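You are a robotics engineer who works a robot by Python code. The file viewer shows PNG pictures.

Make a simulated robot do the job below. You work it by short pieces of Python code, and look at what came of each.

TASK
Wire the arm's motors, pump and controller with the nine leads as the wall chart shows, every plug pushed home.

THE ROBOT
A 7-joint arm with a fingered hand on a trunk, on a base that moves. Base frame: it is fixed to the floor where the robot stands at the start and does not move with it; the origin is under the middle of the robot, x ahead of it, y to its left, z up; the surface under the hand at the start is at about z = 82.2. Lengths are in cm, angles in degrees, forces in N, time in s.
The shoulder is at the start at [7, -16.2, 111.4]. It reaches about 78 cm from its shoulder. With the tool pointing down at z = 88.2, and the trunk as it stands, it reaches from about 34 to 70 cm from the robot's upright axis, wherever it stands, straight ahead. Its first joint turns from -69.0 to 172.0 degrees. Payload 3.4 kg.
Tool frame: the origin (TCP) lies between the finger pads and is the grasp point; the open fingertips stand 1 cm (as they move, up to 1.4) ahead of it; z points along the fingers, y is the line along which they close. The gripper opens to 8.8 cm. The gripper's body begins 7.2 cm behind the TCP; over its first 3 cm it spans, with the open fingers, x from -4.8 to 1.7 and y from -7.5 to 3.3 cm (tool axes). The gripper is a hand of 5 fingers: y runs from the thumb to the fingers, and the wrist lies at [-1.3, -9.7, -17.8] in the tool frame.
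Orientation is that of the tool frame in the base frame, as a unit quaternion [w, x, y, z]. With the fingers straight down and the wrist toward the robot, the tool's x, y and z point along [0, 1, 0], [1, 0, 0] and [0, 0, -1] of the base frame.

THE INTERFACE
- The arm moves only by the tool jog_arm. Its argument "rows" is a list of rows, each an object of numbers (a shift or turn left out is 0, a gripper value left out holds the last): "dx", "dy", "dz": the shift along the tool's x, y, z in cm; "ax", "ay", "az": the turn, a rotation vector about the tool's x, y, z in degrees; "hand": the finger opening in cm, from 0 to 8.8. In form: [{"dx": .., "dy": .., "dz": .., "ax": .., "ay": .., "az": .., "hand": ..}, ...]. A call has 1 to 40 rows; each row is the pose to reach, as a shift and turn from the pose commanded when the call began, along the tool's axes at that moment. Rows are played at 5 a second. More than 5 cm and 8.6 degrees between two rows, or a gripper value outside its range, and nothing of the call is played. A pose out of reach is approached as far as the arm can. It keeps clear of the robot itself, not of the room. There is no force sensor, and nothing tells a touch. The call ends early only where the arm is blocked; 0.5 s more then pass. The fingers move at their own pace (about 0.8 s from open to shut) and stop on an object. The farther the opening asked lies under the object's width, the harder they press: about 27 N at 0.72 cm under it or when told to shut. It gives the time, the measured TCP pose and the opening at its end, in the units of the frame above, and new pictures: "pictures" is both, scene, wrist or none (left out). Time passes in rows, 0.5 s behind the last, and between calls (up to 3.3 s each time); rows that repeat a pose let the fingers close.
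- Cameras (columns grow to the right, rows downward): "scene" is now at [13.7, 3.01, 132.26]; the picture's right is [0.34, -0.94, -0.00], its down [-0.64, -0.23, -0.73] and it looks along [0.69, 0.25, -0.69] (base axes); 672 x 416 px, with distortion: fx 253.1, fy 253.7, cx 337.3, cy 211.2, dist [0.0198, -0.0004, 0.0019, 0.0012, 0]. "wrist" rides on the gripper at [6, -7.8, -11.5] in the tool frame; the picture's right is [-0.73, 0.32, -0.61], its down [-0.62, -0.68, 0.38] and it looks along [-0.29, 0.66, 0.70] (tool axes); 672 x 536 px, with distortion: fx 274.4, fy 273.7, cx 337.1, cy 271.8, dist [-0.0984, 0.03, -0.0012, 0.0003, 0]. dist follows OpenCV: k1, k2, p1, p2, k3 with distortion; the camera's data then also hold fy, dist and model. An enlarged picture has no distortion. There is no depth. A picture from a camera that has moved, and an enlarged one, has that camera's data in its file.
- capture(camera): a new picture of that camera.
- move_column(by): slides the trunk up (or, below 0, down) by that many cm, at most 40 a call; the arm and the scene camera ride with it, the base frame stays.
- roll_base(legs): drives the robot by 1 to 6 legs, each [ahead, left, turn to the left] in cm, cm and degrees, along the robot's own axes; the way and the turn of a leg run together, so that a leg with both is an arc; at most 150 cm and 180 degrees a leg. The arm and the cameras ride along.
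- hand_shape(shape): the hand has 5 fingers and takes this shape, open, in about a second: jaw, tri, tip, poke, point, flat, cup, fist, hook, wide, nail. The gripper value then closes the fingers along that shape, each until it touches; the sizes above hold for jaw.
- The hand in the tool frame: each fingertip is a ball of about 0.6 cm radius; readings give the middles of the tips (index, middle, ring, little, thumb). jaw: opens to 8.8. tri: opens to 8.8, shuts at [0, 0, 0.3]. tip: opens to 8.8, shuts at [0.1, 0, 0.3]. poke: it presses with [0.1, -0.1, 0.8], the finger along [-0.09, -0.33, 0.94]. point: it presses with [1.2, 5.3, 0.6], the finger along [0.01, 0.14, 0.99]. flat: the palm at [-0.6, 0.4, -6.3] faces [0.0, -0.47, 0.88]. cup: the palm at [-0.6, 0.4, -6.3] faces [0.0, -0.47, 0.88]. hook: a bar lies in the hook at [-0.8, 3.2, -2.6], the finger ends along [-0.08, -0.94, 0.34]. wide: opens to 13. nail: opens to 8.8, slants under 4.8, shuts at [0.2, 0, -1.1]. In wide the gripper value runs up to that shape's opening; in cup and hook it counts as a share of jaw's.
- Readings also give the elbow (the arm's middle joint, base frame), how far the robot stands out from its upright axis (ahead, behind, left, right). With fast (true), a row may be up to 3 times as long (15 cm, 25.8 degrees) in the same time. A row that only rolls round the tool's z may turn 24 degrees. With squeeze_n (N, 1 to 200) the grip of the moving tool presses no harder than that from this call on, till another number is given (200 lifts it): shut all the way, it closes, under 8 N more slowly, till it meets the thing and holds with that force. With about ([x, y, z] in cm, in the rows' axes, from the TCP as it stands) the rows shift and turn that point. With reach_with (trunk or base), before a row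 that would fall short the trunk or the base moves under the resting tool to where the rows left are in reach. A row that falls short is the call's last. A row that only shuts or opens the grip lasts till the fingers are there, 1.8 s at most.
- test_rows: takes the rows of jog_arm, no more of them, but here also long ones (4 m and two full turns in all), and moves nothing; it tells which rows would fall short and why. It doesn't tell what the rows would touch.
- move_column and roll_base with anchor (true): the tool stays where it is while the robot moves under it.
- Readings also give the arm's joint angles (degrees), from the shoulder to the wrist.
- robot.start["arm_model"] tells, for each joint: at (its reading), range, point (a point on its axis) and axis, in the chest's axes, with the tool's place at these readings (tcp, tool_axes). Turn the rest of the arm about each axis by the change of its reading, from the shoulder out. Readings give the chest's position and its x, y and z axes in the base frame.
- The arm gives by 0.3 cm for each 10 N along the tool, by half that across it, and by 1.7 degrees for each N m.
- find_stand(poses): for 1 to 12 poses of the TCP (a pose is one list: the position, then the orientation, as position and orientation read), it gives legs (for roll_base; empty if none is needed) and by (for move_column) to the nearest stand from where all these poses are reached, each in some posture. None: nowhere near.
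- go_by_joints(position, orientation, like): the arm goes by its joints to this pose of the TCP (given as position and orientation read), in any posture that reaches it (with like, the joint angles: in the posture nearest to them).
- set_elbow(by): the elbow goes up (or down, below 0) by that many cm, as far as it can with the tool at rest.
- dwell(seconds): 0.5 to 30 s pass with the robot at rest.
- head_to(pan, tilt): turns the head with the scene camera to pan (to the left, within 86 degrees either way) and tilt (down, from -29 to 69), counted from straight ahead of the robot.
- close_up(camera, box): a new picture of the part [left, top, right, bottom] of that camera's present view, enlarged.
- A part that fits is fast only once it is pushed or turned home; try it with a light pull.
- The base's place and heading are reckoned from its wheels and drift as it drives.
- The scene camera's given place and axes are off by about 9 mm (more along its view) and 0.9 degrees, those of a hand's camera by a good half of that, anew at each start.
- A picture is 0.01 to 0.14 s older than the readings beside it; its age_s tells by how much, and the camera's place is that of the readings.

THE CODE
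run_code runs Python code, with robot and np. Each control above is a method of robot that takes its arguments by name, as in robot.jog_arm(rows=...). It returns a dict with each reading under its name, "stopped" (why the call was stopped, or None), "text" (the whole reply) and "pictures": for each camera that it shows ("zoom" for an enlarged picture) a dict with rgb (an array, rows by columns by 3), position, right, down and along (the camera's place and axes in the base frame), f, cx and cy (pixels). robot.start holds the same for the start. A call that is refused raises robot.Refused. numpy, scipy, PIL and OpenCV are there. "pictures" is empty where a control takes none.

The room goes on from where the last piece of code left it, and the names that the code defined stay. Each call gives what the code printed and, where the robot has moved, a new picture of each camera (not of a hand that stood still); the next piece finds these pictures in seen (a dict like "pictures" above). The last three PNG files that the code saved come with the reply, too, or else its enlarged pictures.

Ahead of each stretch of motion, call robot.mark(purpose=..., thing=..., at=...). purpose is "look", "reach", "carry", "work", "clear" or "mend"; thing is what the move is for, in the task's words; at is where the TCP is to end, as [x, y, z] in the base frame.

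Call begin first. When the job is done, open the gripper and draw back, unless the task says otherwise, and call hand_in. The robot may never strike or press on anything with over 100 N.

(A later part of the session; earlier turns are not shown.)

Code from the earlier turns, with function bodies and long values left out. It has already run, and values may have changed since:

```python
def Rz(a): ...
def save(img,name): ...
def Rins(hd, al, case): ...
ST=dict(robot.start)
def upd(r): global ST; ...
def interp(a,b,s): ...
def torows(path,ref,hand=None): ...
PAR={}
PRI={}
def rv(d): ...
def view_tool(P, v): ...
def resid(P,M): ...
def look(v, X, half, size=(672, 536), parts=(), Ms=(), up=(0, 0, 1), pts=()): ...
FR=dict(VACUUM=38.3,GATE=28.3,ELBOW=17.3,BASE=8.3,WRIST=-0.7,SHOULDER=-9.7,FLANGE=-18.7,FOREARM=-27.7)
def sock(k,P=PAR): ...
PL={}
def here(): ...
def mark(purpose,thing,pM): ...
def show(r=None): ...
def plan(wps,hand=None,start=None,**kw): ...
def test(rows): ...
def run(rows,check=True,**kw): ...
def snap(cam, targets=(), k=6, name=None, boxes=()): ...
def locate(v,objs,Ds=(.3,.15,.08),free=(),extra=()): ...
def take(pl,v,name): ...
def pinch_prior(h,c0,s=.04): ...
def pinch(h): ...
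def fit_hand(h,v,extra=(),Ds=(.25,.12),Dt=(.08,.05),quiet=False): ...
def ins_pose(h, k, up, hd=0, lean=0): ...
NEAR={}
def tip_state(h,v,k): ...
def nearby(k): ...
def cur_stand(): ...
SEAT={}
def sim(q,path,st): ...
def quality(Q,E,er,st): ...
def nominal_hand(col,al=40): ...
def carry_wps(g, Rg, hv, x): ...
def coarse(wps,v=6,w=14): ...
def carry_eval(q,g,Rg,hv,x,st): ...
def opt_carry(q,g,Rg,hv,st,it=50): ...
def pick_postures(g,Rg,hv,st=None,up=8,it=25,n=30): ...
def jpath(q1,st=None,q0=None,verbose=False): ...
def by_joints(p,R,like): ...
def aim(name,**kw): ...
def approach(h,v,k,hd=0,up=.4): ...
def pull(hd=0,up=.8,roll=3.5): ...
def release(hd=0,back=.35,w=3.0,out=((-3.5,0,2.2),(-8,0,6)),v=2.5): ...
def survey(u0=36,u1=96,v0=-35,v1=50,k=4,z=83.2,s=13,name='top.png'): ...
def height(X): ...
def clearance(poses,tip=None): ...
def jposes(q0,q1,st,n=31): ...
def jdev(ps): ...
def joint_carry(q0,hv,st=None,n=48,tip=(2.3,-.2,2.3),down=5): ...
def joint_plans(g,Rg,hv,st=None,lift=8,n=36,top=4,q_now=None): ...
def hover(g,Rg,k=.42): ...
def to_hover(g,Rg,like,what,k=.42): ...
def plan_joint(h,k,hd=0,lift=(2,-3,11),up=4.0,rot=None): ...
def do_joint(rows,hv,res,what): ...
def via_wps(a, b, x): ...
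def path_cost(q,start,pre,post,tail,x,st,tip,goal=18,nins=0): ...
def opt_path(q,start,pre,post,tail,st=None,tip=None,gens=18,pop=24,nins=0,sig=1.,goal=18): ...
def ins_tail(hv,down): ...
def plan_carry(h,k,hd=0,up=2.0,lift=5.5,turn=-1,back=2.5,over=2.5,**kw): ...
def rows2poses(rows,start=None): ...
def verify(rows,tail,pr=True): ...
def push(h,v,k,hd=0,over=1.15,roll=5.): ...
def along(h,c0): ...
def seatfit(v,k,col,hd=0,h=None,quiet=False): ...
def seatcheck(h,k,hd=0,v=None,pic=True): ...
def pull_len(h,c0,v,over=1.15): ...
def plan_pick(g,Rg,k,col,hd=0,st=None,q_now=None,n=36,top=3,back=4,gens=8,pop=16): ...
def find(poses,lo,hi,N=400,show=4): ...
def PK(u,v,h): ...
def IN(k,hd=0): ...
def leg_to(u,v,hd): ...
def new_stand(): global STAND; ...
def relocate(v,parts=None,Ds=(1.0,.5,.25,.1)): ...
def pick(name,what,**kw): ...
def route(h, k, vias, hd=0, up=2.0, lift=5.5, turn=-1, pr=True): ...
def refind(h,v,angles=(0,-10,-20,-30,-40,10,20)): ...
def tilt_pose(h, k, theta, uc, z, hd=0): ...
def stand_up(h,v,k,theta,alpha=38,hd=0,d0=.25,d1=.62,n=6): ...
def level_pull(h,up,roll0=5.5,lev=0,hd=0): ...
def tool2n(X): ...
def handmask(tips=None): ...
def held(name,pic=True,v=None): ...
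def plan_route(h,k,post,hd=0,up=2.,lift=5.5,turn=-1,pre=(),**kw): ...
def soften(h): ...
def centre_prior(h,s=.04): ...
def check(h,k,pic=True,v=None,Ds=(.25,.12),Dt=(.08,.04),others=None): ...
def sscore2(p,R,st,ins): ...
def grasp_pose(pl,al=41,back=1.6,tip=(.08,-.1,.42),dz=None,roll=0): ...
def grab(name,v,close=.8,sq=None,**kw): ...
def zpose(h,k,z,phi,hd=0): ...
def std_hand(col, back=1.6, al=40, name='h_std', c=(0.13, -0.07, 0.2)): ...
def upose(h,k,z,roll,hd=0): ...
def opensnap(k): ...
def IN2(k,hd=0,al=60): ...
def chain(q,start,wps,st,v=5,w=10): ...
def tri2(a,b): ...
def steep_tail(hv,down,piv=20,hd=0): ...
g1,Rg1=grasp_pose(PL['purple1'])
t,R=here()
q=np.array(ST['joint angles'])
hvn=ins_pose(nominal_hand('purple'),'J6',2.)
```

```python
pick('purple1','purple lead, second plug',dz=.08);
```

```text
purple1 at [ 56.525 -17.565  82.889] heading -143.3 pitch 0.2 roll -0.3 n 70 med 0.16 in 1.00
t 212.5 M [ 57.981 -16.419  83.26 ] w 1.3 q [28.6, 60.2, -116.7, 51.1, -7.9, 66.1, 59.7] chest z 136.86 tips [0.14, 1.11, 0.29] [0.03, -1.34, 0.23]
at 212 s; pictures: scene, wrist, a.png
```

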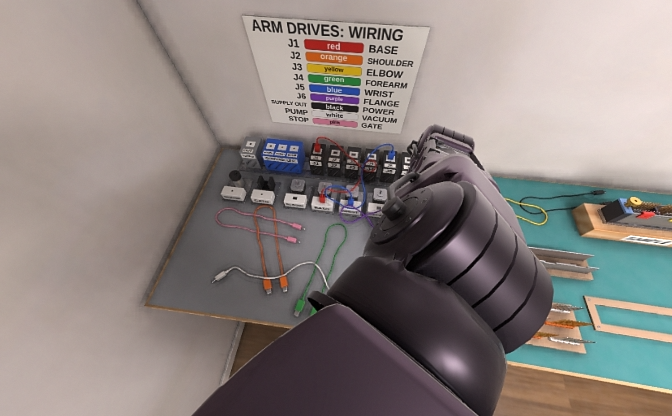

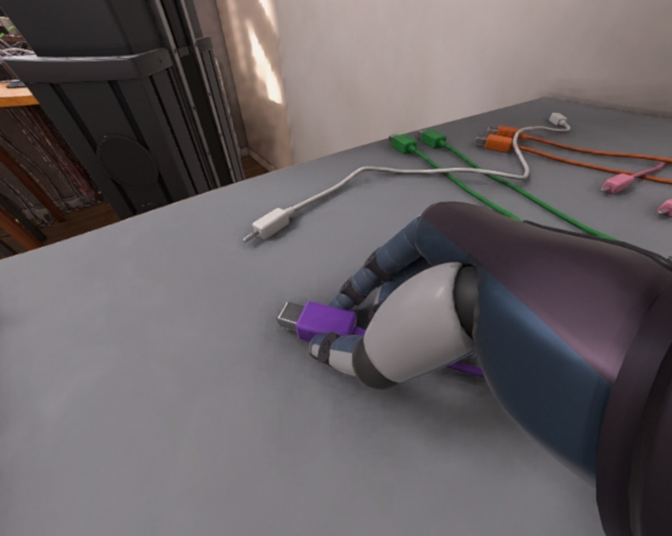

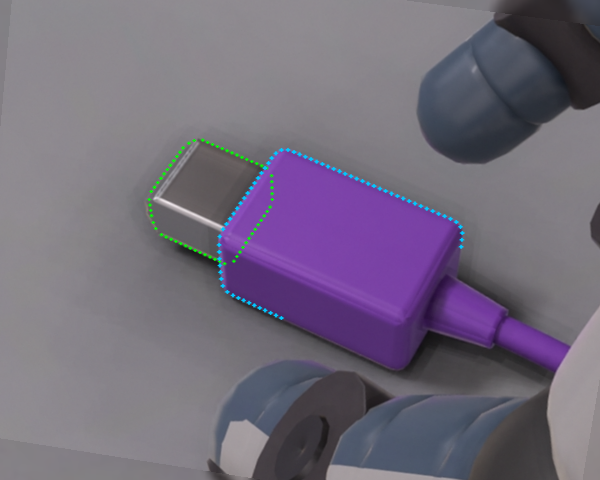

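```python
H,vh=held('purple1');show()
def plan_route(h,k,post,hd=0,up=2.,lift=5.5,turn=-1,pre=(),piv=20,**kw):
    hv=ins_pose(h,k,up,hd,lean=turn);t,R=here();mk=lambda x:(np.array(x[:3],float),interp((t,R),hv,x[3])[1]);tail=steep_tail(hv,up+2.4,piv,hd)
    (c,m,cl,Q,wps),x=opt_path(np.array(ST['joint angles']),(t,R),([(t+[0,0,lift],R)] if lift else [])+[mk(x) for x in pre],[mk(x) for x in post]+[hv],tail,tip=(2.3,-.2,2.3),nins=3,**kw)
    rows=plan(wps,v=3.2,w=7);print('margin',round(m),'clear %.1f'%cl,'x',x.round(1),'\nend',Q[-4].round(),len(rows));print([p.round(0).tolist() for p,R in wps])
    return rows,hv,verify(rows,tail,False)
cands=[plan_route(H,'J6',post=[p],gens=12,pop=18) for p in ((85.5,-18,99.5,1.),(84,-19,99.5,.95))]
```

```text
in hand: pinch [ 0.062 -0.151  0.346] tip [ 2.217 -0.164  2.211] axis [ 0.756 -0.005  0.654] alpha 40.9 wide [-0.013 -1.     0.008] sd [0.011 0.016 0.024 0.886 0.624 0.644]
w84_ n 52 med 0.18 in 1.00 vn [0. 0. 0. 0. 0. 0.]
t 212.5 M [ 57.981 -16.419  83.26 ] w 1.3 q [28.6, 60.2, -116.7, 51.1, -7.9, 66.1, 59.7] chest z 136.86 tips [0.14, 1.11, 0.29] [0.03, -1.34, 0.23]
margin 13 clear 3.8 x [-0.9 -0.8 -0.5  0.8  0.9 -0.6  0.9  1.1  0.   2.   0.1 -2.  -1.  -0.1] 
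end [  24.   74. -116.   40.   72.   57.    4.] 23
[[58.0, -16.0, 89.0], [62.0, -22.0, 89.0], [83.0, -17.0, 108.0], [86.0, -18.0, 100.0], [90.0, -18.0, 96.0]]
end [  26.   87. -110.   70.   94.   50.  -44.] margin 15.0 max step 6.0
every row is in reach
margin 13 clear 4.2 x [-0.6  0.  -0.2  1.4 -0.9 -1.1 -0.1  0.2  0.7  0.7 -0.1  0.5  0.   0.7] 
end [  32.   73. -131.   40.   80.   60.    3.] 21
[[58.0, -16.0, 89.0], [63.0, -17.0, 91.0], [76.0, -14.0, 100.0], [84.0, -19.0, 100.0], [90.0, -18.0, 96.0]]
end [  39.   87. -124.   70.   96.   51.  -44.] margin 15.0 max step 7.0
every row is in reach
at 212 s; pictures: scene, wrist, a.png
```

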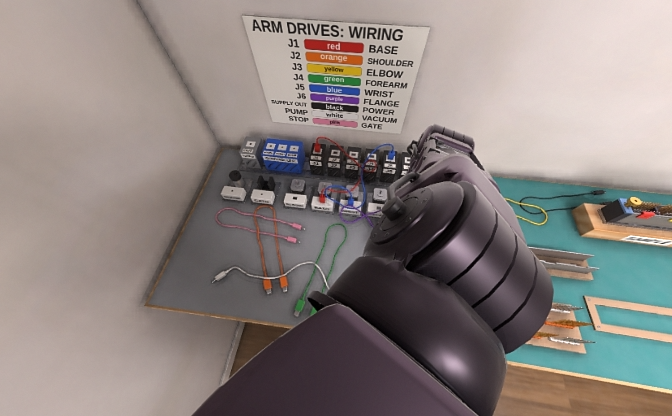

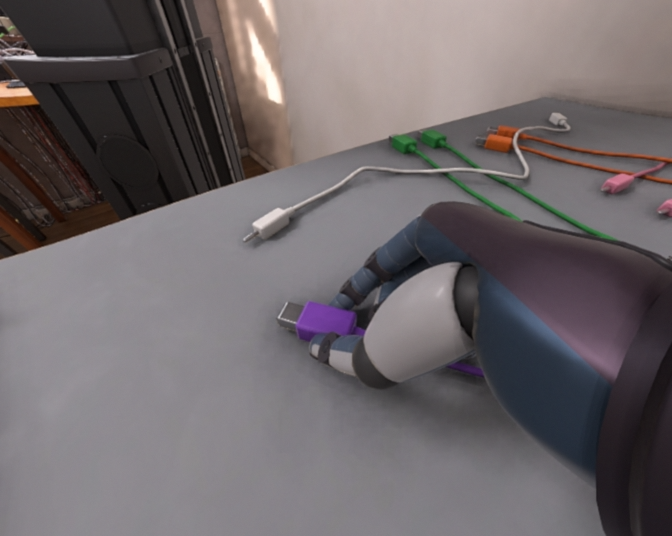

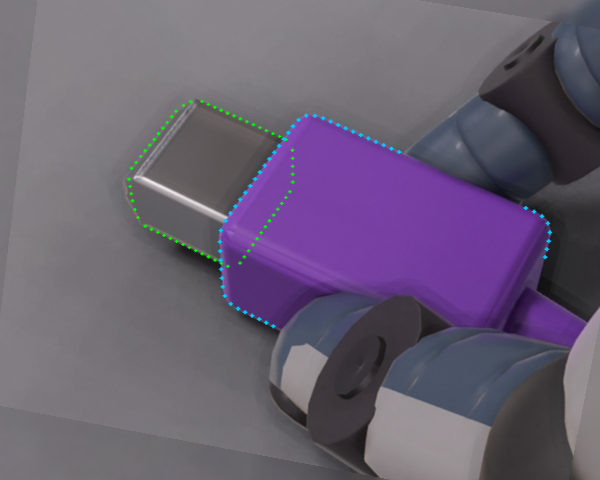

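```python
rows,hv,ok=cands[1];mark('carry','purple lead to J6',hv[0]);run(rows);
```

```text
t 217.1 M [ 89.612 -17.708  96.37 ] w 1.17 q [44.3, 87.0, -130.1, 70.6, 95.9, 52.1, -43.9] chest z 136.83 tips [0.12, 0.95, 0.31] [-0.03, -1.23, 0.23]
at 217 s; pictures: scene, wrist
```

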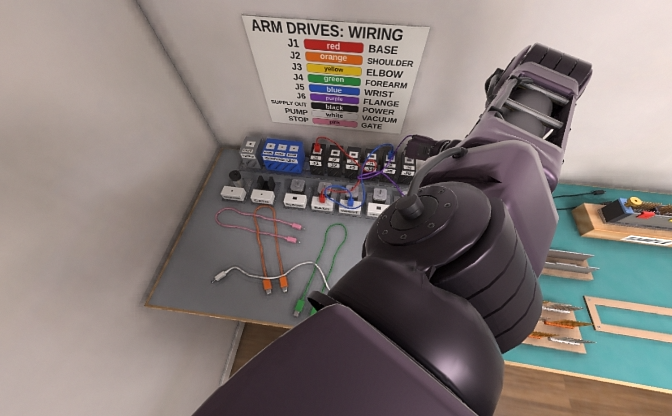

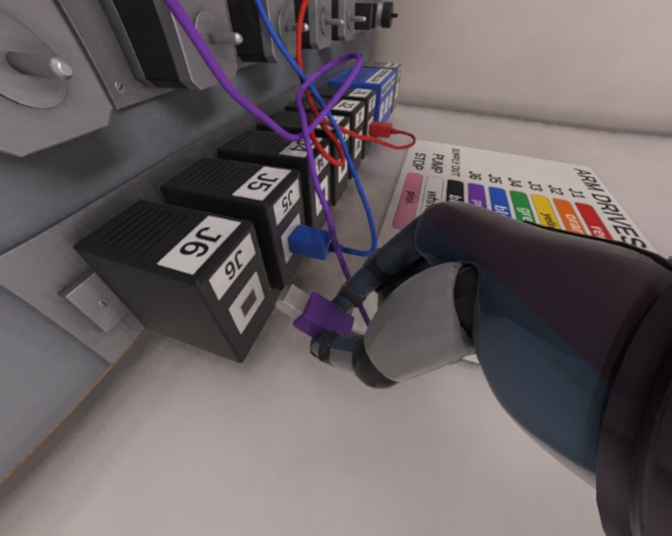

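```python
v=check(H,'J6');show()
```

```text
in hand: pinch [ 0.098 -0.215  0.436] tip [ 1.997 -0.015  2.552] axis [0.666 0.07  0.743] alpha 48.1 wide [ 0.056 -0.997  0.044] sd [0.023 0.058 0.04  2.554 1.304 1.141]
w85_ n 20 med 1.83 in 0.40 vn [0. 0. 0. 0. 0. 0.]
w85_ n 300 med 0.28 in 0.98 vn [-0.041  0.067  0.007 -0.035 -0.006 -0.09 ]
tip - J6 [0.507 0.156 1.973] lean (tip towards u,v) deg [8.4 4.5] twist -0.7
t 217.1 M [ 89.612 -17.708  96.37 ] w 1.17 q [44.3, 87.0, -130.1, 70.6, 95.9, 52.1, -43.9] chest z 136.83 tips [0.12, 0.95, 0.31] [-0.03, -1.23, 0.23]
at 222 s; pictures: a.png
```

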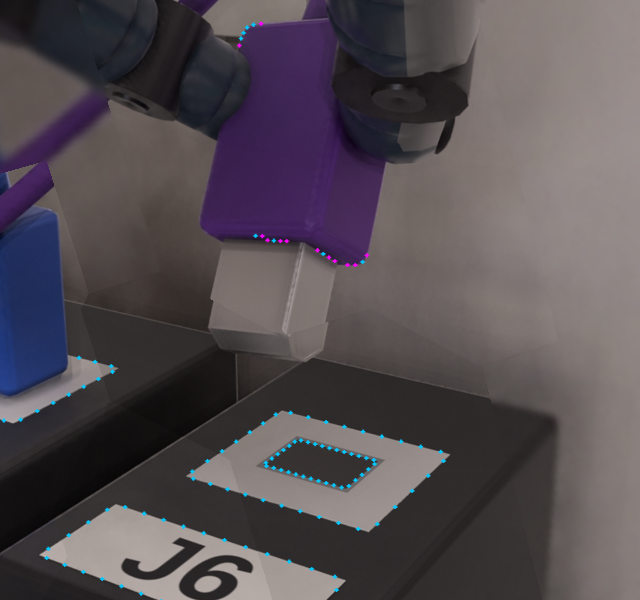

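```python
H=take(PL['purple1'],vh,'h_purple1');PAR[H.pn][:3]=np.array([.062,-.151,.346])+1.6*H.R0[:,0]
refind(H,v,angles=(-20,-30,-10,-40));v=check(H,'J6',v=v)
```

```text
points 45
in hand: pinch [0.282 0.018 0.42 ] tip [ 3.098 -0.288  0.736] axis [ 0.988 -0.107  0.111] alpha 6.4 wide [-0.098 -0.991 -0.086] sd [0.007 0.016 0.026 1.251 0.651 0.619]
w85_ n 92 med 0.22 in 0.84 vn [-0.041  0.067  0.007 -0.035 -0.006 -0.09 ]
w85_ n 300 med 0.28 in 0.98 vn [-0.041  0.067  0.007 -0.035 -0.006 -0.09 ]
tip - J6 [-1.596 -0.1    2.283] lean (tip towards u,v) deg [-31.3  -5.4] twist -0.8
at 222 s; pictures: a.png
```

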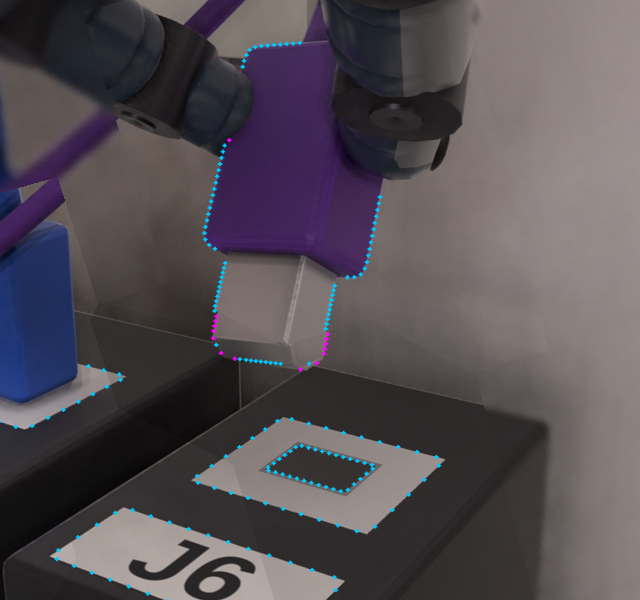

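```python
v=check(H,'J6',Ds=(.15,.08),Dt=(.12,.06,.04));show()
tp=tilt_pose(H,'J6',22,-.05,.45);print(tp[0],np.degrees(np.arcsin(-tp[1][2,2])),np.degrees(np.arcsin(tp[1][2,1])),tp[1][:,1])
```

```text
in hand: pinch [0.499 0.096 0.493] tip [3.327 0.292 0.785] axis [0.992 0.069 0.102] alpha 5.9 wide [ 0.071 -0.997 -0.023] sd [0.009 0.017 0.026 1.848 0.758 0.765]
w86_ n 85 med 0.21 in 0.92 vn [0. 0. 0. 0. 0. 0.]
w86_ n 298 med 0.26 in 0.99 vn [-0.048  0.061  0.005 -0.043  0.003 -0.072]
tip - J6 [-1.708  0.476  2.086] lean (tip towards u,v) deg [-31.8   4.7] twist -4.2
t 217.1 M [ 89.612 -17.708  96.37 ] w 1.17 q [44.3, 87.0, -130.1, 70.6, 95.9, 52.1, -43.9] chest z 136.83 tips [0.12, 0.95, 0.31] [-0.03, -1.23, 0.23]
[ 90.615 -17.77   94.996] 27.862966585133893 -3.0027687802453698 [-0.054  0.997 -0.052]
at 225 s; pictures: a.png
```

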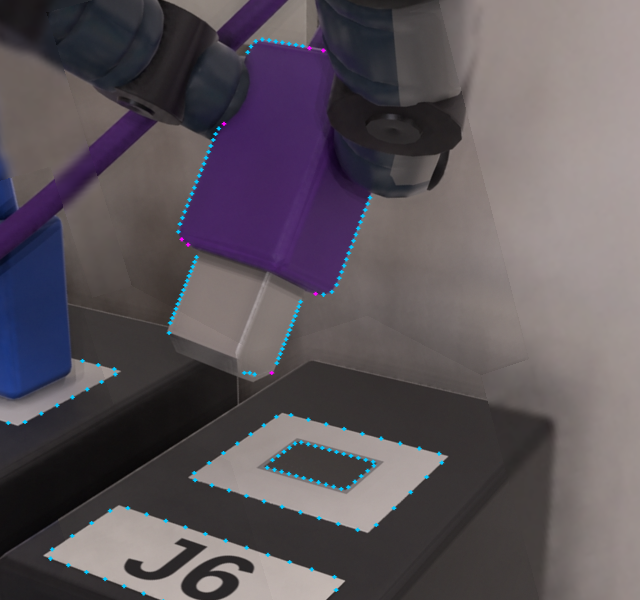

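```python
def tipsmid():
    f=np.array(ST['fingertips']);return (f[0]+f[4])/2
def qcheck(h,k,Ds=(.3,.15,.08),Dt=(.08,.04),pic='a.png',sp=.3):
    t,R=here();p,Rp=h.local();s=sock(k)
    v=snap('wrist',[t+R@(p-Rp[:,0]*.6),s+[-.8,0,0]]+([s+[-1,3,-1.5]] if k in FR else []));v['mask']=handmask();c0=pinch(h)
    h.R0=Rp;PAR[h.pn][3:]=0;PRI[h.pn]=(PAR[h.pn].copy(),np.array([.5,.5,.5,6,10,8]));m=tipsmid()
    def cen(P): p,R=h.local(P);return np.array([((m-p)@R[:,1])/.05])
    v['Mh']=fit_hand(h,v,extra=[pinch_prior(h,c0,sp),(cen,[h.pn])],Ds=Ds,Dt=Dt,quiet=True)
    v['hide']=[h.body,h.tip]+[P.body for P in SEAT.values()];v['Ms']=locate(v,sum([NEAR[j] for j in nearby(k)],[]),(.2,.06));v['hide']=[]
    r=np.concatenate([resid(PAR,M) for M in v['Mh']]);v['good']=int((abs(r)<1.5).sum());p,Rp=h.local()
    print('t',ST['clock'],'good',v['good'],'of',len(r),'alpha %.1f'%np.degrees(np.arctan2(Rp[2,0],Rp[0,0])),'fingers at',(Rp.T@(m-p)).round(2));v['tip']=tip_state(h,v,k);v['k']=k;v['h']=h
    return v
def cpic(v,name='a.png'):
    z=max(0,v['tip'][2]);save(look(v,sock(v['k'])+[0,0,1.4+z/2],3.2+z/2,(600,560),Ms=v['Ms']+v['Mh']),name)
def Rtool(al,roll,hd=0): return rv(Rz(np.radians(hd))[:,0]*roll)@Rins(hd,al,'A')
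def tip_in(h): p,R=h.local();return p+R[:,0]*PAR[h.dn][3]
def stand_path(h,v,k,al1,roll1=4,hd=0,d0=.25,d1=.68,n=6):
    t,R0=view_tool(PAR,v);Z=Rz(np.radians(hd));s0=sock(k);tp=tip_in(h);p,Rp=h.local();c=tipsmid()+[0,0,.1];L=(tp-c)@Rp[:,0]
    ps=[(s0+Z@[-.05,0,.1]-R0@tp,R0),(s0+Z@[-.1,0,-d0]-R0@tp,R0)]
    d=Z.T@(R0@(c-tp));th0=np.arctan2(d[0],d[2]);off=(c-tp)@np.cross(Rp[:,0],[0,1,0]);th1=np.arctan2(off,L);r=np.hypot(d[0],d[2]);R1=Rtool(al1,roll1,hd)
    for s in np.arange(1,n+1)/n:
        f=min(1,s*1.3);th=th0+(th1-th0)*f;R=interp((t,R0),(t,R1),s)[1]
        ps.append((s0+Z@np.array([-.1*(1-f)+r*np.sin(th),d[1]*(1-f),-d0-(d1-d0)*f+r*np.cos(th)])-R@c,R))
    print('stand: from %.0f to %.0f deg, arm %.2f'%(np.degrees(th0),np.degrees(th1),r));return ps
print(Rtool(40,0).round(2))
v=qcheck(H,'J6');v1=v
if v['good']>45:
    p,Rp=H.local();al=np.degrees(np.arctan2(Rp[2,0],Rp[0,0]));R=Rtool(max(26,al+20),1.5);tg=(sock('J6')+[-.05,0,.55]-R@tip_in(H),R)
    mark('carry','purple lead to J6',tg[0]);run(plan([tg],start=view_tool(PAR,v),v=1.5,w=6),check=False)
    v=qcheck(H,'J6')
    if v['good']>45 and np.hypot(*v['tip'][:2])<.5 and v['tip'][2]>.15:
        ps=stand_path(H,v,'J6',55);mark('work','stand purple plug up in J6',ps[-1][0]);run(torows(ps,view_tool(PAR,v)),check=False);CMD=ps[-1]
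    cpic(v,'b.png')
cpic(v1)
```

```text
[[-0.64  0.    0.77]
 [ 0.    1.    0.  ]
 [-0.77  0.   -0.64]]
w87_ n 210 med 0.30 in 0.97 vn [-0.026  0.06  -0.008  0.11  -0.002 -0.091]
t 217.1 good 79 of 104 alpha 10.4 fingers at [-2.16  0.07 -0.03]
tip - J6 [-1.656  0.54   1.991] lean (tip towards u,v) deg [-27.8   7.9] twist -8.3
t 226.1 M [ 90.584 -18.118  95.19 ] w 1.02 q [30.6, 80.0, -123.7, 63.4, 105.9, 63.2, -50.1] chest z 136.57 tips [0.13, 0.98, 0.26] [0.18, -1.21, 0.24]
w88_ n 171 med 0.29 in 0.91 vn [ 0.014 -0.015 -0.035  0.06   0.036 -0.038]
t 226.1 good 85 of 96 alpha 7.8 fingers at [-1.96  0.04  0.09]
tip - J6 [-0.149 -0.487  0.671] lean (tip towards u,v) deg [-22.1  -0.7] twist 5.7
at 226 s; pictures: scene, wrist, b.png, a.png
```

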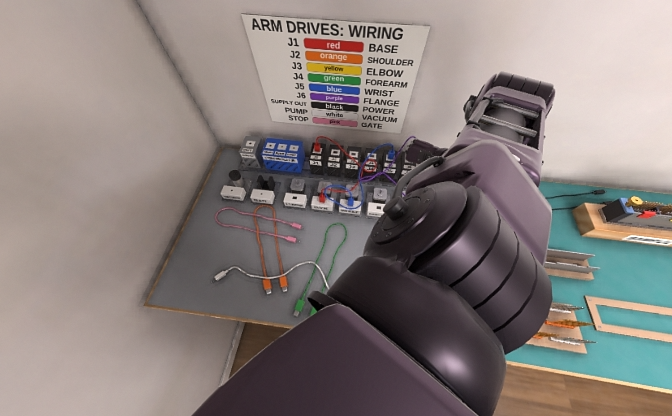

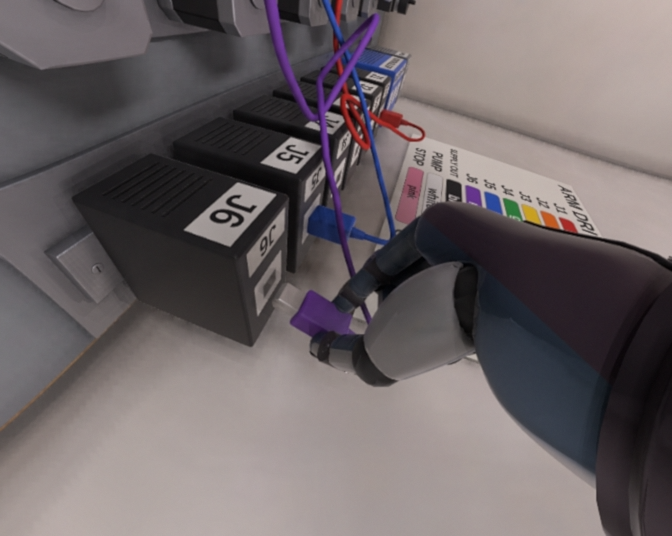

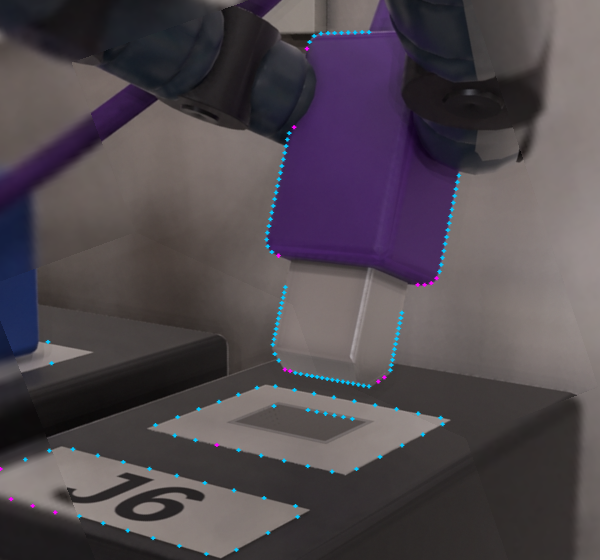

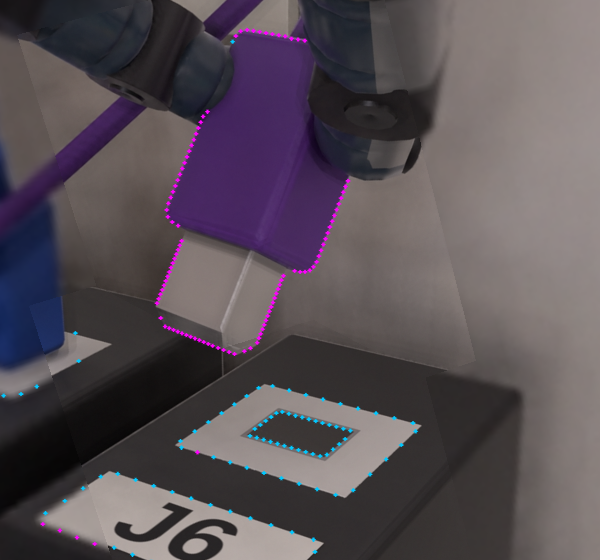

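```python
v=qcheck(H,'J6');assert v['good']>45
s=view_tool(PAR,v);tg=(sock('J6')+[-.05,0,.4]-s[1]@tip_in(H),s[1]);mark('carry','purple lead to J6',tg[0]);run(torows([interp(s,tg,.6),tg],s),check=False)
v=qcheck(H,'J6');cpic(v,'b.png')
if v['good']>45 and np.hypot(*v['tip'][:2])<.3 and v['tip'][2]>.1:
    ps=stand_path(H,v,'J6',55);mark('work','stand purple plug up in J6',ps[-1][0]);run(torows(ps,view_tool(PAR,v)),check=False);CMD=ps[-1]
```

```text
w89_ n 173 med 0.29 in 0.91 vn [ 0.015 -0.015 -0.035  0.061  0.038 -0.039]
t 226.1 good 86 of 95 alpha 7.3 fingers at [-1.96  0.04  0.1 ]
tip - J6 [-0.168 -0.5    0.678] lean (tip towards u,v) deg [-22.6  -0.9] twist 6.3
t 227.0 M [ 90.628 -17.526  94.97 ] w 1.01 q [31.0, 79.7, -123.2, 63.5, 106.1, 62.4, -50.7] chest z 136.57 tips [0.13, 0.98, 0.26] [0.18, -1.21, 0.24]
w90_ n 166 med 0.28 in 0.87 vn [ 0.064 -0.018 -0.04   0.027  0.041 -0.03 ]
t 227.0 good 81 of 92 alpha 7.5 fingers at [-1.95  0.05  0.11]
tip - J6 [-0.046  0.065  0.442] lean (tip towards u,v) deg [-22.4  -0.9] twist 6.2
stand: from 23 to -0 deg, arm 3.19
t 229.1 M [ 89.617 -17.689  94.09 ] w 0.74 q [37.1, 82.7, -125.1, 56.3, 76.5, 51.0, -11.1] chest z 136.57 tips [0.2, 0.9, 0.43] [0.03, -1.08, 0.24]
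at 229 s; pictures: scene, wrist, b.png
```

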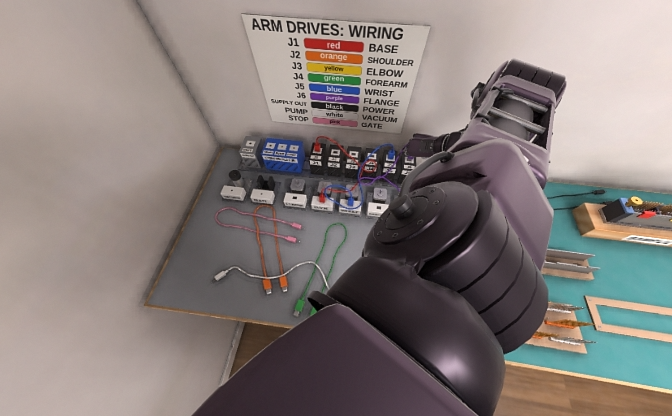

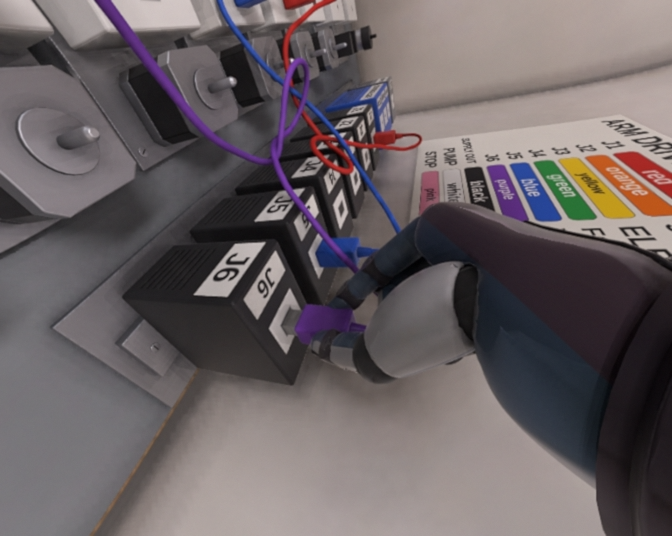

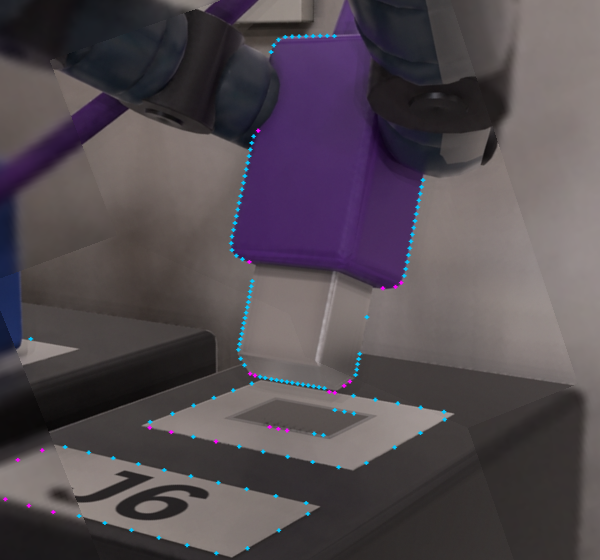

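```python
def state(h,k,hd=0,**kw):
    v=seatcheck(h,k,hd,**kw);p,Rp=h.local();P,RP=SEAT[k].local();v['lean']=np.degrees(RP[:2,0]);v['fing']=Rp.T@(tipsmid()-p)
    print('fingers at',v['fing'].round(2),'defl',(view_tool(PAR,v)[0]-CMD[0]).round(2),'w',ST['gripper_width'],ST['fingertips'][0],ST['fingertips'][4]);return v
v=state(H,'J6')
```

```text
w91_ n 248 med 0.27 in 0.98 vn [ 0.012 -0.014 -0.006 -0.014 -0.001 -0.013]
J6: gap 0.903 off [ 0.017 -0.059] lean [-2.1  2.1] points 55
fingers at [-1.63 -0.05  0.06] defl [-0.01 -0.1  -0.01] w 0.74 [0.2, 0.9, 0.43] [0.03, -1.08, 0.24]
at 229 s; pictures: a.png
```

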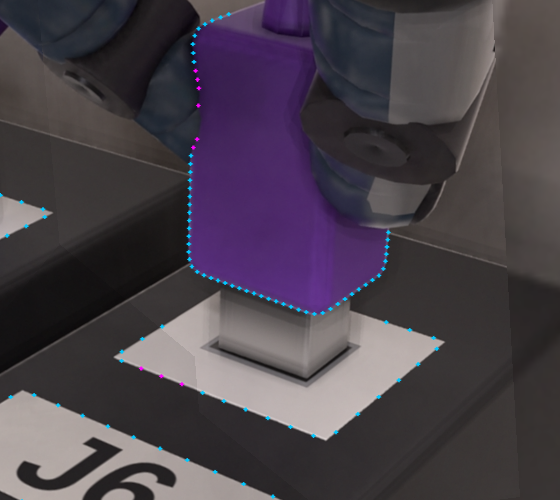

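```python
def press(v,k,hd=0,over=1.15,roll=3.,side=-.08,hand=0.,n=7,what=''):
    global CMD
    Z=Rz(np.radians(hd));L=v['gap']-v['fing'][0];fix=np.r_[np.radians(v['lean'])*(L+.4)*.8,0]   # bring the top over the socket
    tot=v['gap']+over;ps=[];hs=[]
    if hand is not None: ps=[CMD];hs=[hand]
    for f in np.arange(1,n+1)/n:
        g=np.clip((f*tot-(v['gap']-.45))/1.1,0,1)
        ps.append((CMD[0]+fix*min(1,f*3)+Z@[0,side*g,-tot*f],rv(Z[:,0]*roll*g)@CMD[1]));hs.append(None)
    mark('work','press %s plug home in %s'%(what,k),ps[-1][0]);run(torows(ps,CMD,hs),check=False);CMD=ps[-1]
def tug(v,k,hd=0,roll=3.,side=.08,extra=.45,what=''):
    global CMD
    Z=Rz(np.radians(hd));d=(view_tool(PAR,v)[0]-CMD[0])[2];up=max(0,d)*1.2+extra
    ps=[(CMD[0]+Z@[0,side*f,up*f],rv(-Z[:,0]*roll*f)@CMD[1]) for f in (.4,.8,1)]
    mark('work','light pull on %s plug in %s'%(what,k),ps[-1][0]);run(torows(ps,CMD),check=False);CMD=ps[-1]
CMD=(CMD[0]+[0,-.1,0],CMD[1])
press(v,'J6',what='purple')
```

```text
t 231.3 M [ 89.533 -17.862  92.93 ] w 0.57 q [29.4, 76.3, -125.3, 46.6, 82.7, 59.2, -7.1] chest z 136.57 tips [0.07, 1.18, 0.39] [-0.59, -0.57, 0.02]
at 231 s; pictures: scene, wrist
```

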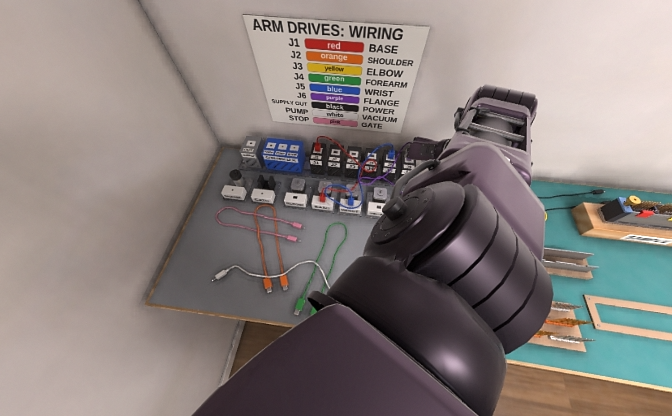

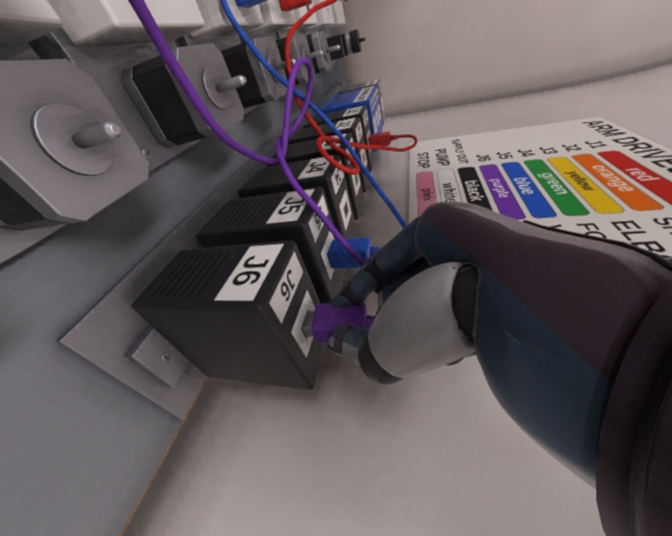

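```python
v=state(H,'J6')
```

```text
w92_ n 241 med 0.28 in 0.98 vn [-0.03   0.069  0.009 -0.073  0.08  -0.054]
J6: gap 0.425 off [-0.04   0.036] lean [-9.6 -4.9] points 26
fingers at [-1.36 -0.05  0.08] defl [-0.05 -0.1   0.9 ] w 0.57 [0.07, 1.18, 0.39] [-0.59, -0.57, 0.02]
at 231 s; pictures: a.png
```

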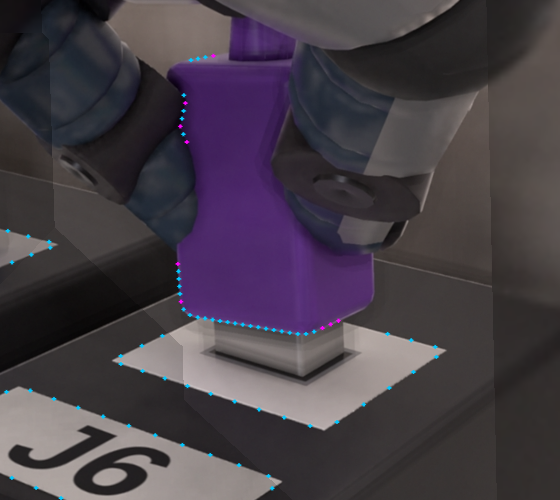

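```python
t,R=view_tool(PAR,v);c=np.array([.1,.08,.4])
R1=Rtool(68,9);piv=sock('J6')+[0,0,.45+1.45];tg=(piv-R1@c,R1);print(t,CMD[0],tg[0])
p1=(CMD[0]+[-.05,0,.7],CMD[1]);ps=[p1,interp(p1,tg,.4),interp(p1,tg,.75),tg]
Q,E,er=sim(ST['joint angles'],ps+[(tg[0]-[0,0,1.7],R1)],cur_stand());print(Q.round(),er.max(),test(torows(ps+[(tg[0]-[0,0,1.7],R1)],CMD)))
```

```text
[ 89.574 -17.804  92.969] [ 89.629 -17.704  92.067] [ 89.739 -17.842  93.519]
[[  30.   76. -126.   45.   81.   59.   -5.]
 [  30.   74. -128.   39.   76.   61.    6.]
 [  28.   72. -130.   31.   74.   65.   17.]
 [  23.   68. -130.   20.   74.   70.   26.]
 [  16.   61. -140.    9.   88.   73.   30.]] 0.10732989158120491 would fall short: row 5 (row 5: the arm is stretched; short by 0.7 cm and 0.0 degrees; the last pose is in reach with the trunk moved by -10.0 cm; with reach_with the robot looks for a place from which the rows are in reach)
at 231 s; pictures: scene, wrist
```

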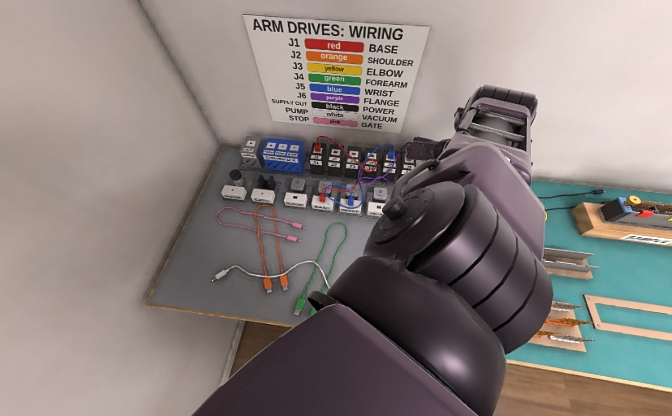

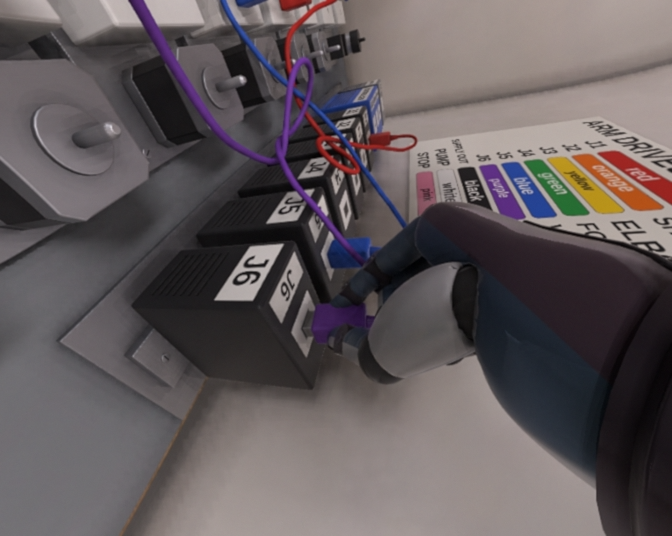

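```python
H=std_hand('purple',2.1,68);tg=upose(H,'J6',-1.25+.43,6);print(tg[0])
p1=(CMD[0]+[0,0,.6],CMD[1]);p2=(CMD[0]+[.05,.1,1.05],CMD[1]);p3=(tg[0]+[.1,.1,0],CMD[1])
mark('mend','grip the half-seated purple plug more steeply',tg[0])
run(torows([p1,p2,p2,p3],CMD,[None,None,2.9,None]),check=False)
upd(robot.move_column(by=-5,anchor=True));show()
rows=plan([tg],v=1.5,w=6);print(test(torows([tg,(tg[0]-[0,0,1.8],tg[1])],here())));run(rows);
```

```text
[ 89.841 -17.629  93.992]
t 233.2 M [ 89.903 -17.472  94.01 ] w 2.97 q [33.2, 80.0, -124.6, 51.2, 78.2, 56.6, -7.5] chest z 136.6 tips [0.06, 2.15, 0.34] [0.08, -2.16, 0.32]
t 234.7 M [ 89.943 -17.443  94.12 ] w 2.96 q [40.0, 91.8, -118.4, 63.7, 66.1, 48.5, -6.9] chest z 131.55 tips [0.06, 2.15, 0.34] [-0.07, -2.07, 0.32]
every row is in reach
t 235.9 M [ 89.844 -17.664  93.96 ] w 2.96 q [40.5, 89.3, -116.0, 52.6, 43.9, 51.4, 21.4] chest z 131.56 tips [0.06, 2.15, 0.34] [-0.07, -2.07, 0.32]
at 236 s; pictures: scene, wrist
```

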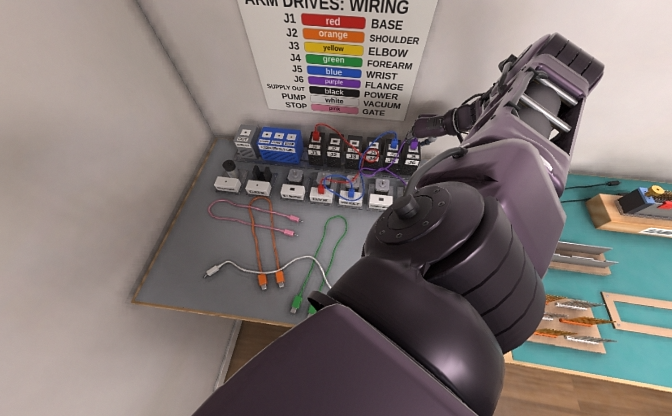

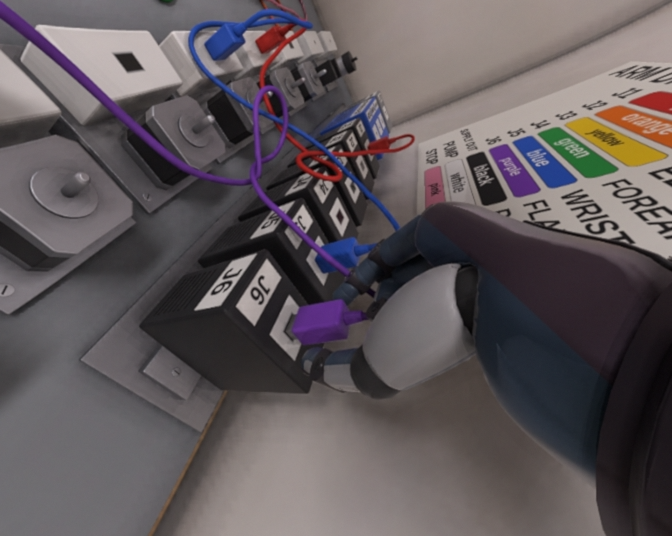

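```python
CMD=tg;Ht=std_hand('purple',name='h_tmp');v=state(Ht,'J6',v=opensnap('J6'))
```

```text
w93_ n 257 med 0.20 in 0.94 vn [ 0.03  -0.026 -0.03   0.056 -0.067 -0.128]
J6: gap 0.495 off [0.037 0.041] lean [-2.9 -4.8] points 65
fingers at [-1.99  0.11 -0.18] defl [ 0.14 -0.04  0.01] w 2.96 [0.06, 2.15, 0.34] [-0.07, -2.07, 0.32]
at 237 s; pictures: a.png
```

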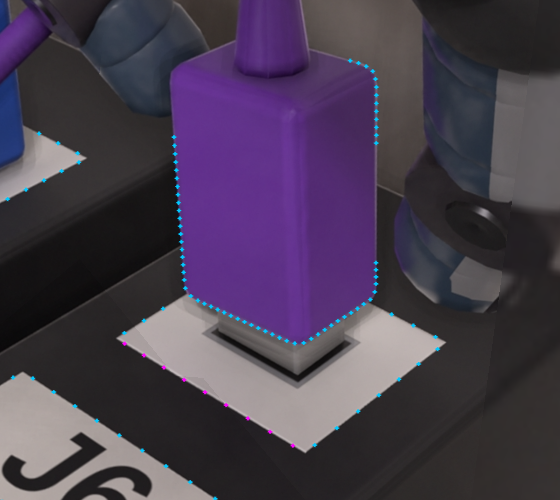

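```python
s=view_tool(PAR,v);a=(s[0]+[-.25,.05,.05],s[1]);b=(a[0]+[-.08,-.27,0],rv([2,0,0])@a[1])
mark('work','press purple plug home in J6',b[0]);run(torows([a,a,b],s,[None,0.,None]),check=False);CMD=b
```

```text
t 238.9 M [ 89.566 -17.788  93.95 ] w 1.06 q [39.0, 88.8, -117.1, 51.7, 47.6, 54.6, 20.1] chest z 131.56 tips [-0.05, 1.37, 0.24] [-0.05, -1.0, 0.17]
at 239 s; pictures: scene, wrist
```

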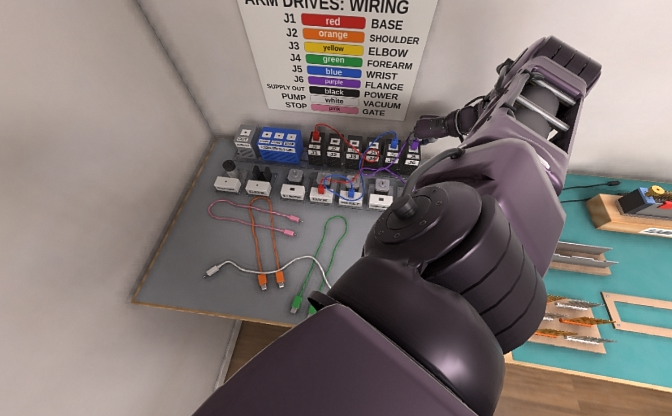

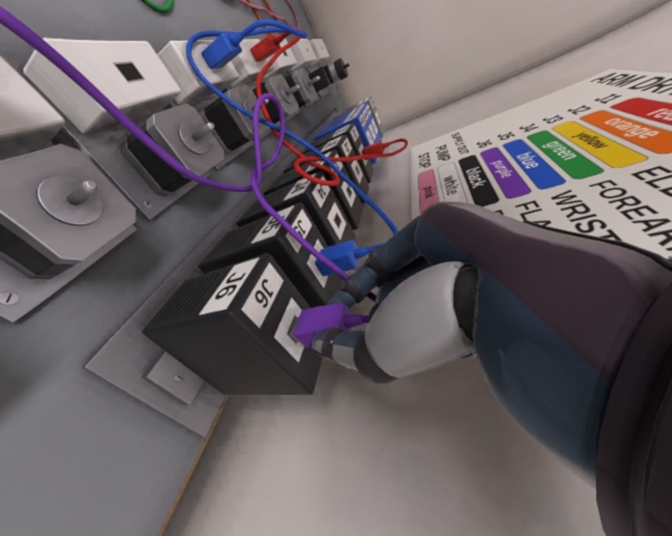

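```python
H=std_hand('purple',name='h_purple1');v=state(H,'J6')
```

```text
w94_ n 252 med 0.22 in 0.98 vn [ 0.054 -0.076  0.027 -0.015 -0.05  -0.021]
J6: gap 0.487 off [ 0.02  -0.002] lean [-0.8 -0.7] points 53
fingers at [-2.14 -0.03  0.05] defl [ 0.02  0.05 -0.05] w 1.06 [-0.05, 1.37, 0.24] [-0.05, -1.0, 0.17]
at 239 s; pictures: a.png
```

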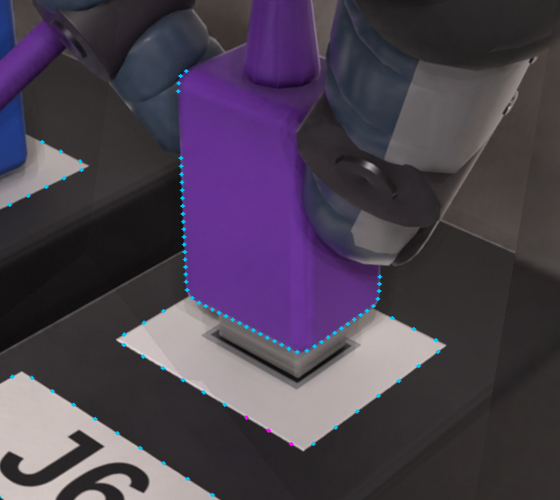

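```python
press(v,'J6',over=1.15,roll=2,hand=None,n=6,what='purple')
```

```text
t 240.4 M [ 89.39  -18.163  93.06 ] w 1.19 q [33.5, 84.1, -119.1, 45.2, 56.5, 61.1, 18.8] chest z 131.46 tips [-0.03, 1.64, 0.38] [-0.24, -0.68, 0.12]
at 240 s; pictures: scene, wrist
```

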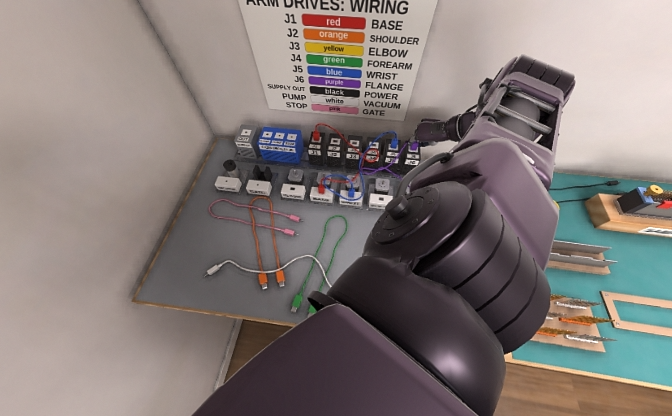

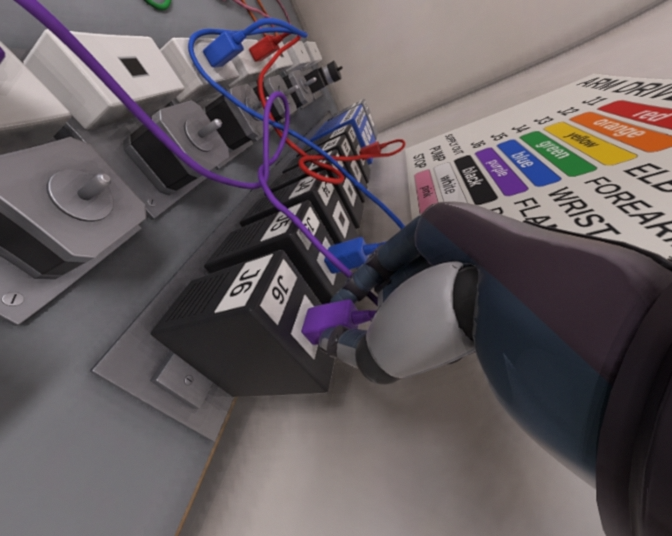

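```python
v=state(H,'J6')
```

```text
w95_ n 243 med 0.27 in 0.99 vn [ 0.064  0.005  0.05   0.036  0.018 -0.105]
J6: gap -0.053 off [0.038 0.038] lean [0.2 0. ] points 50
fingers at [-1.87 -0.05  0.09] defl [-0.1  -0.12  0.73] w 1.19 [-0.03, 1.64, 0.38] [-0.24, -0.68, 0.12]
at 240 s; pictures: a.png
```

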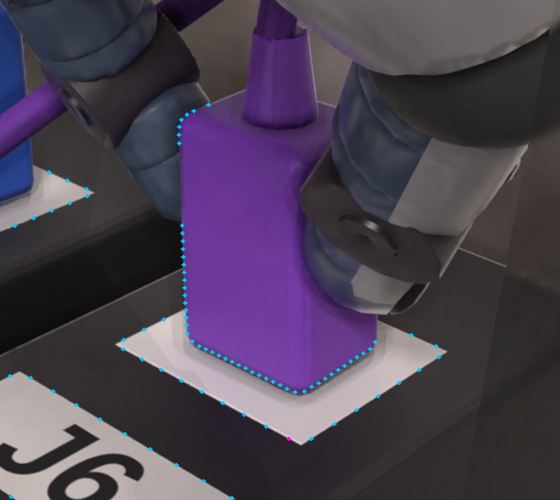

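```python
tug(v,'J6',roll=2,side=.15,what='purple')
```

```text
t 241.4 M [ 89.475 -18.053  93.39 ] w 1.1 q [37.8, 88.2, -117.2, 51.8, 49.7, 54.6, 18.8] chest z 131.64 tips [0.05, 1.47, 0.42] [-0.18, -0.82, 0.05]
at 241 s; pictures: scene, wrist
```

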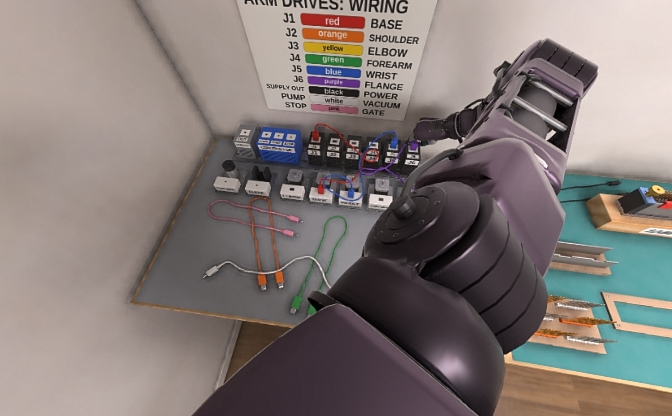

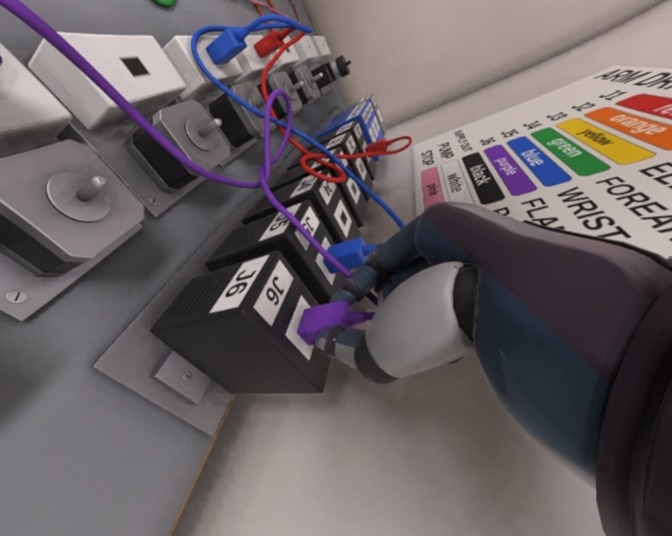

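```python
v=state(H,'J6');vS=survey(36,96,-25,50,k=5,s=15,z=82.8)
```

```text
w96_ n 250 med 0.24 in 0.97 vn [ 0.008 -0.025 -0.004 -0.034 -0.034 -0.051]
J6: gap -0.019 off [0.023 0.033] lean [ 0.3 -1. ] points 53
fingers at [-2.05  0.01  0.09] defl [-0.05 -0.13 -0.33] w 1.1 [0.05, 1.47, 0.42] [-0.18, -0.82, 0.05]
s97_ n 1174 med 0.06 in 0.99 vn [ 0.031 -0.013 -0.034  0.032 -0.025 -0.004]
at 241 s; pictures: a.png, top.png
```

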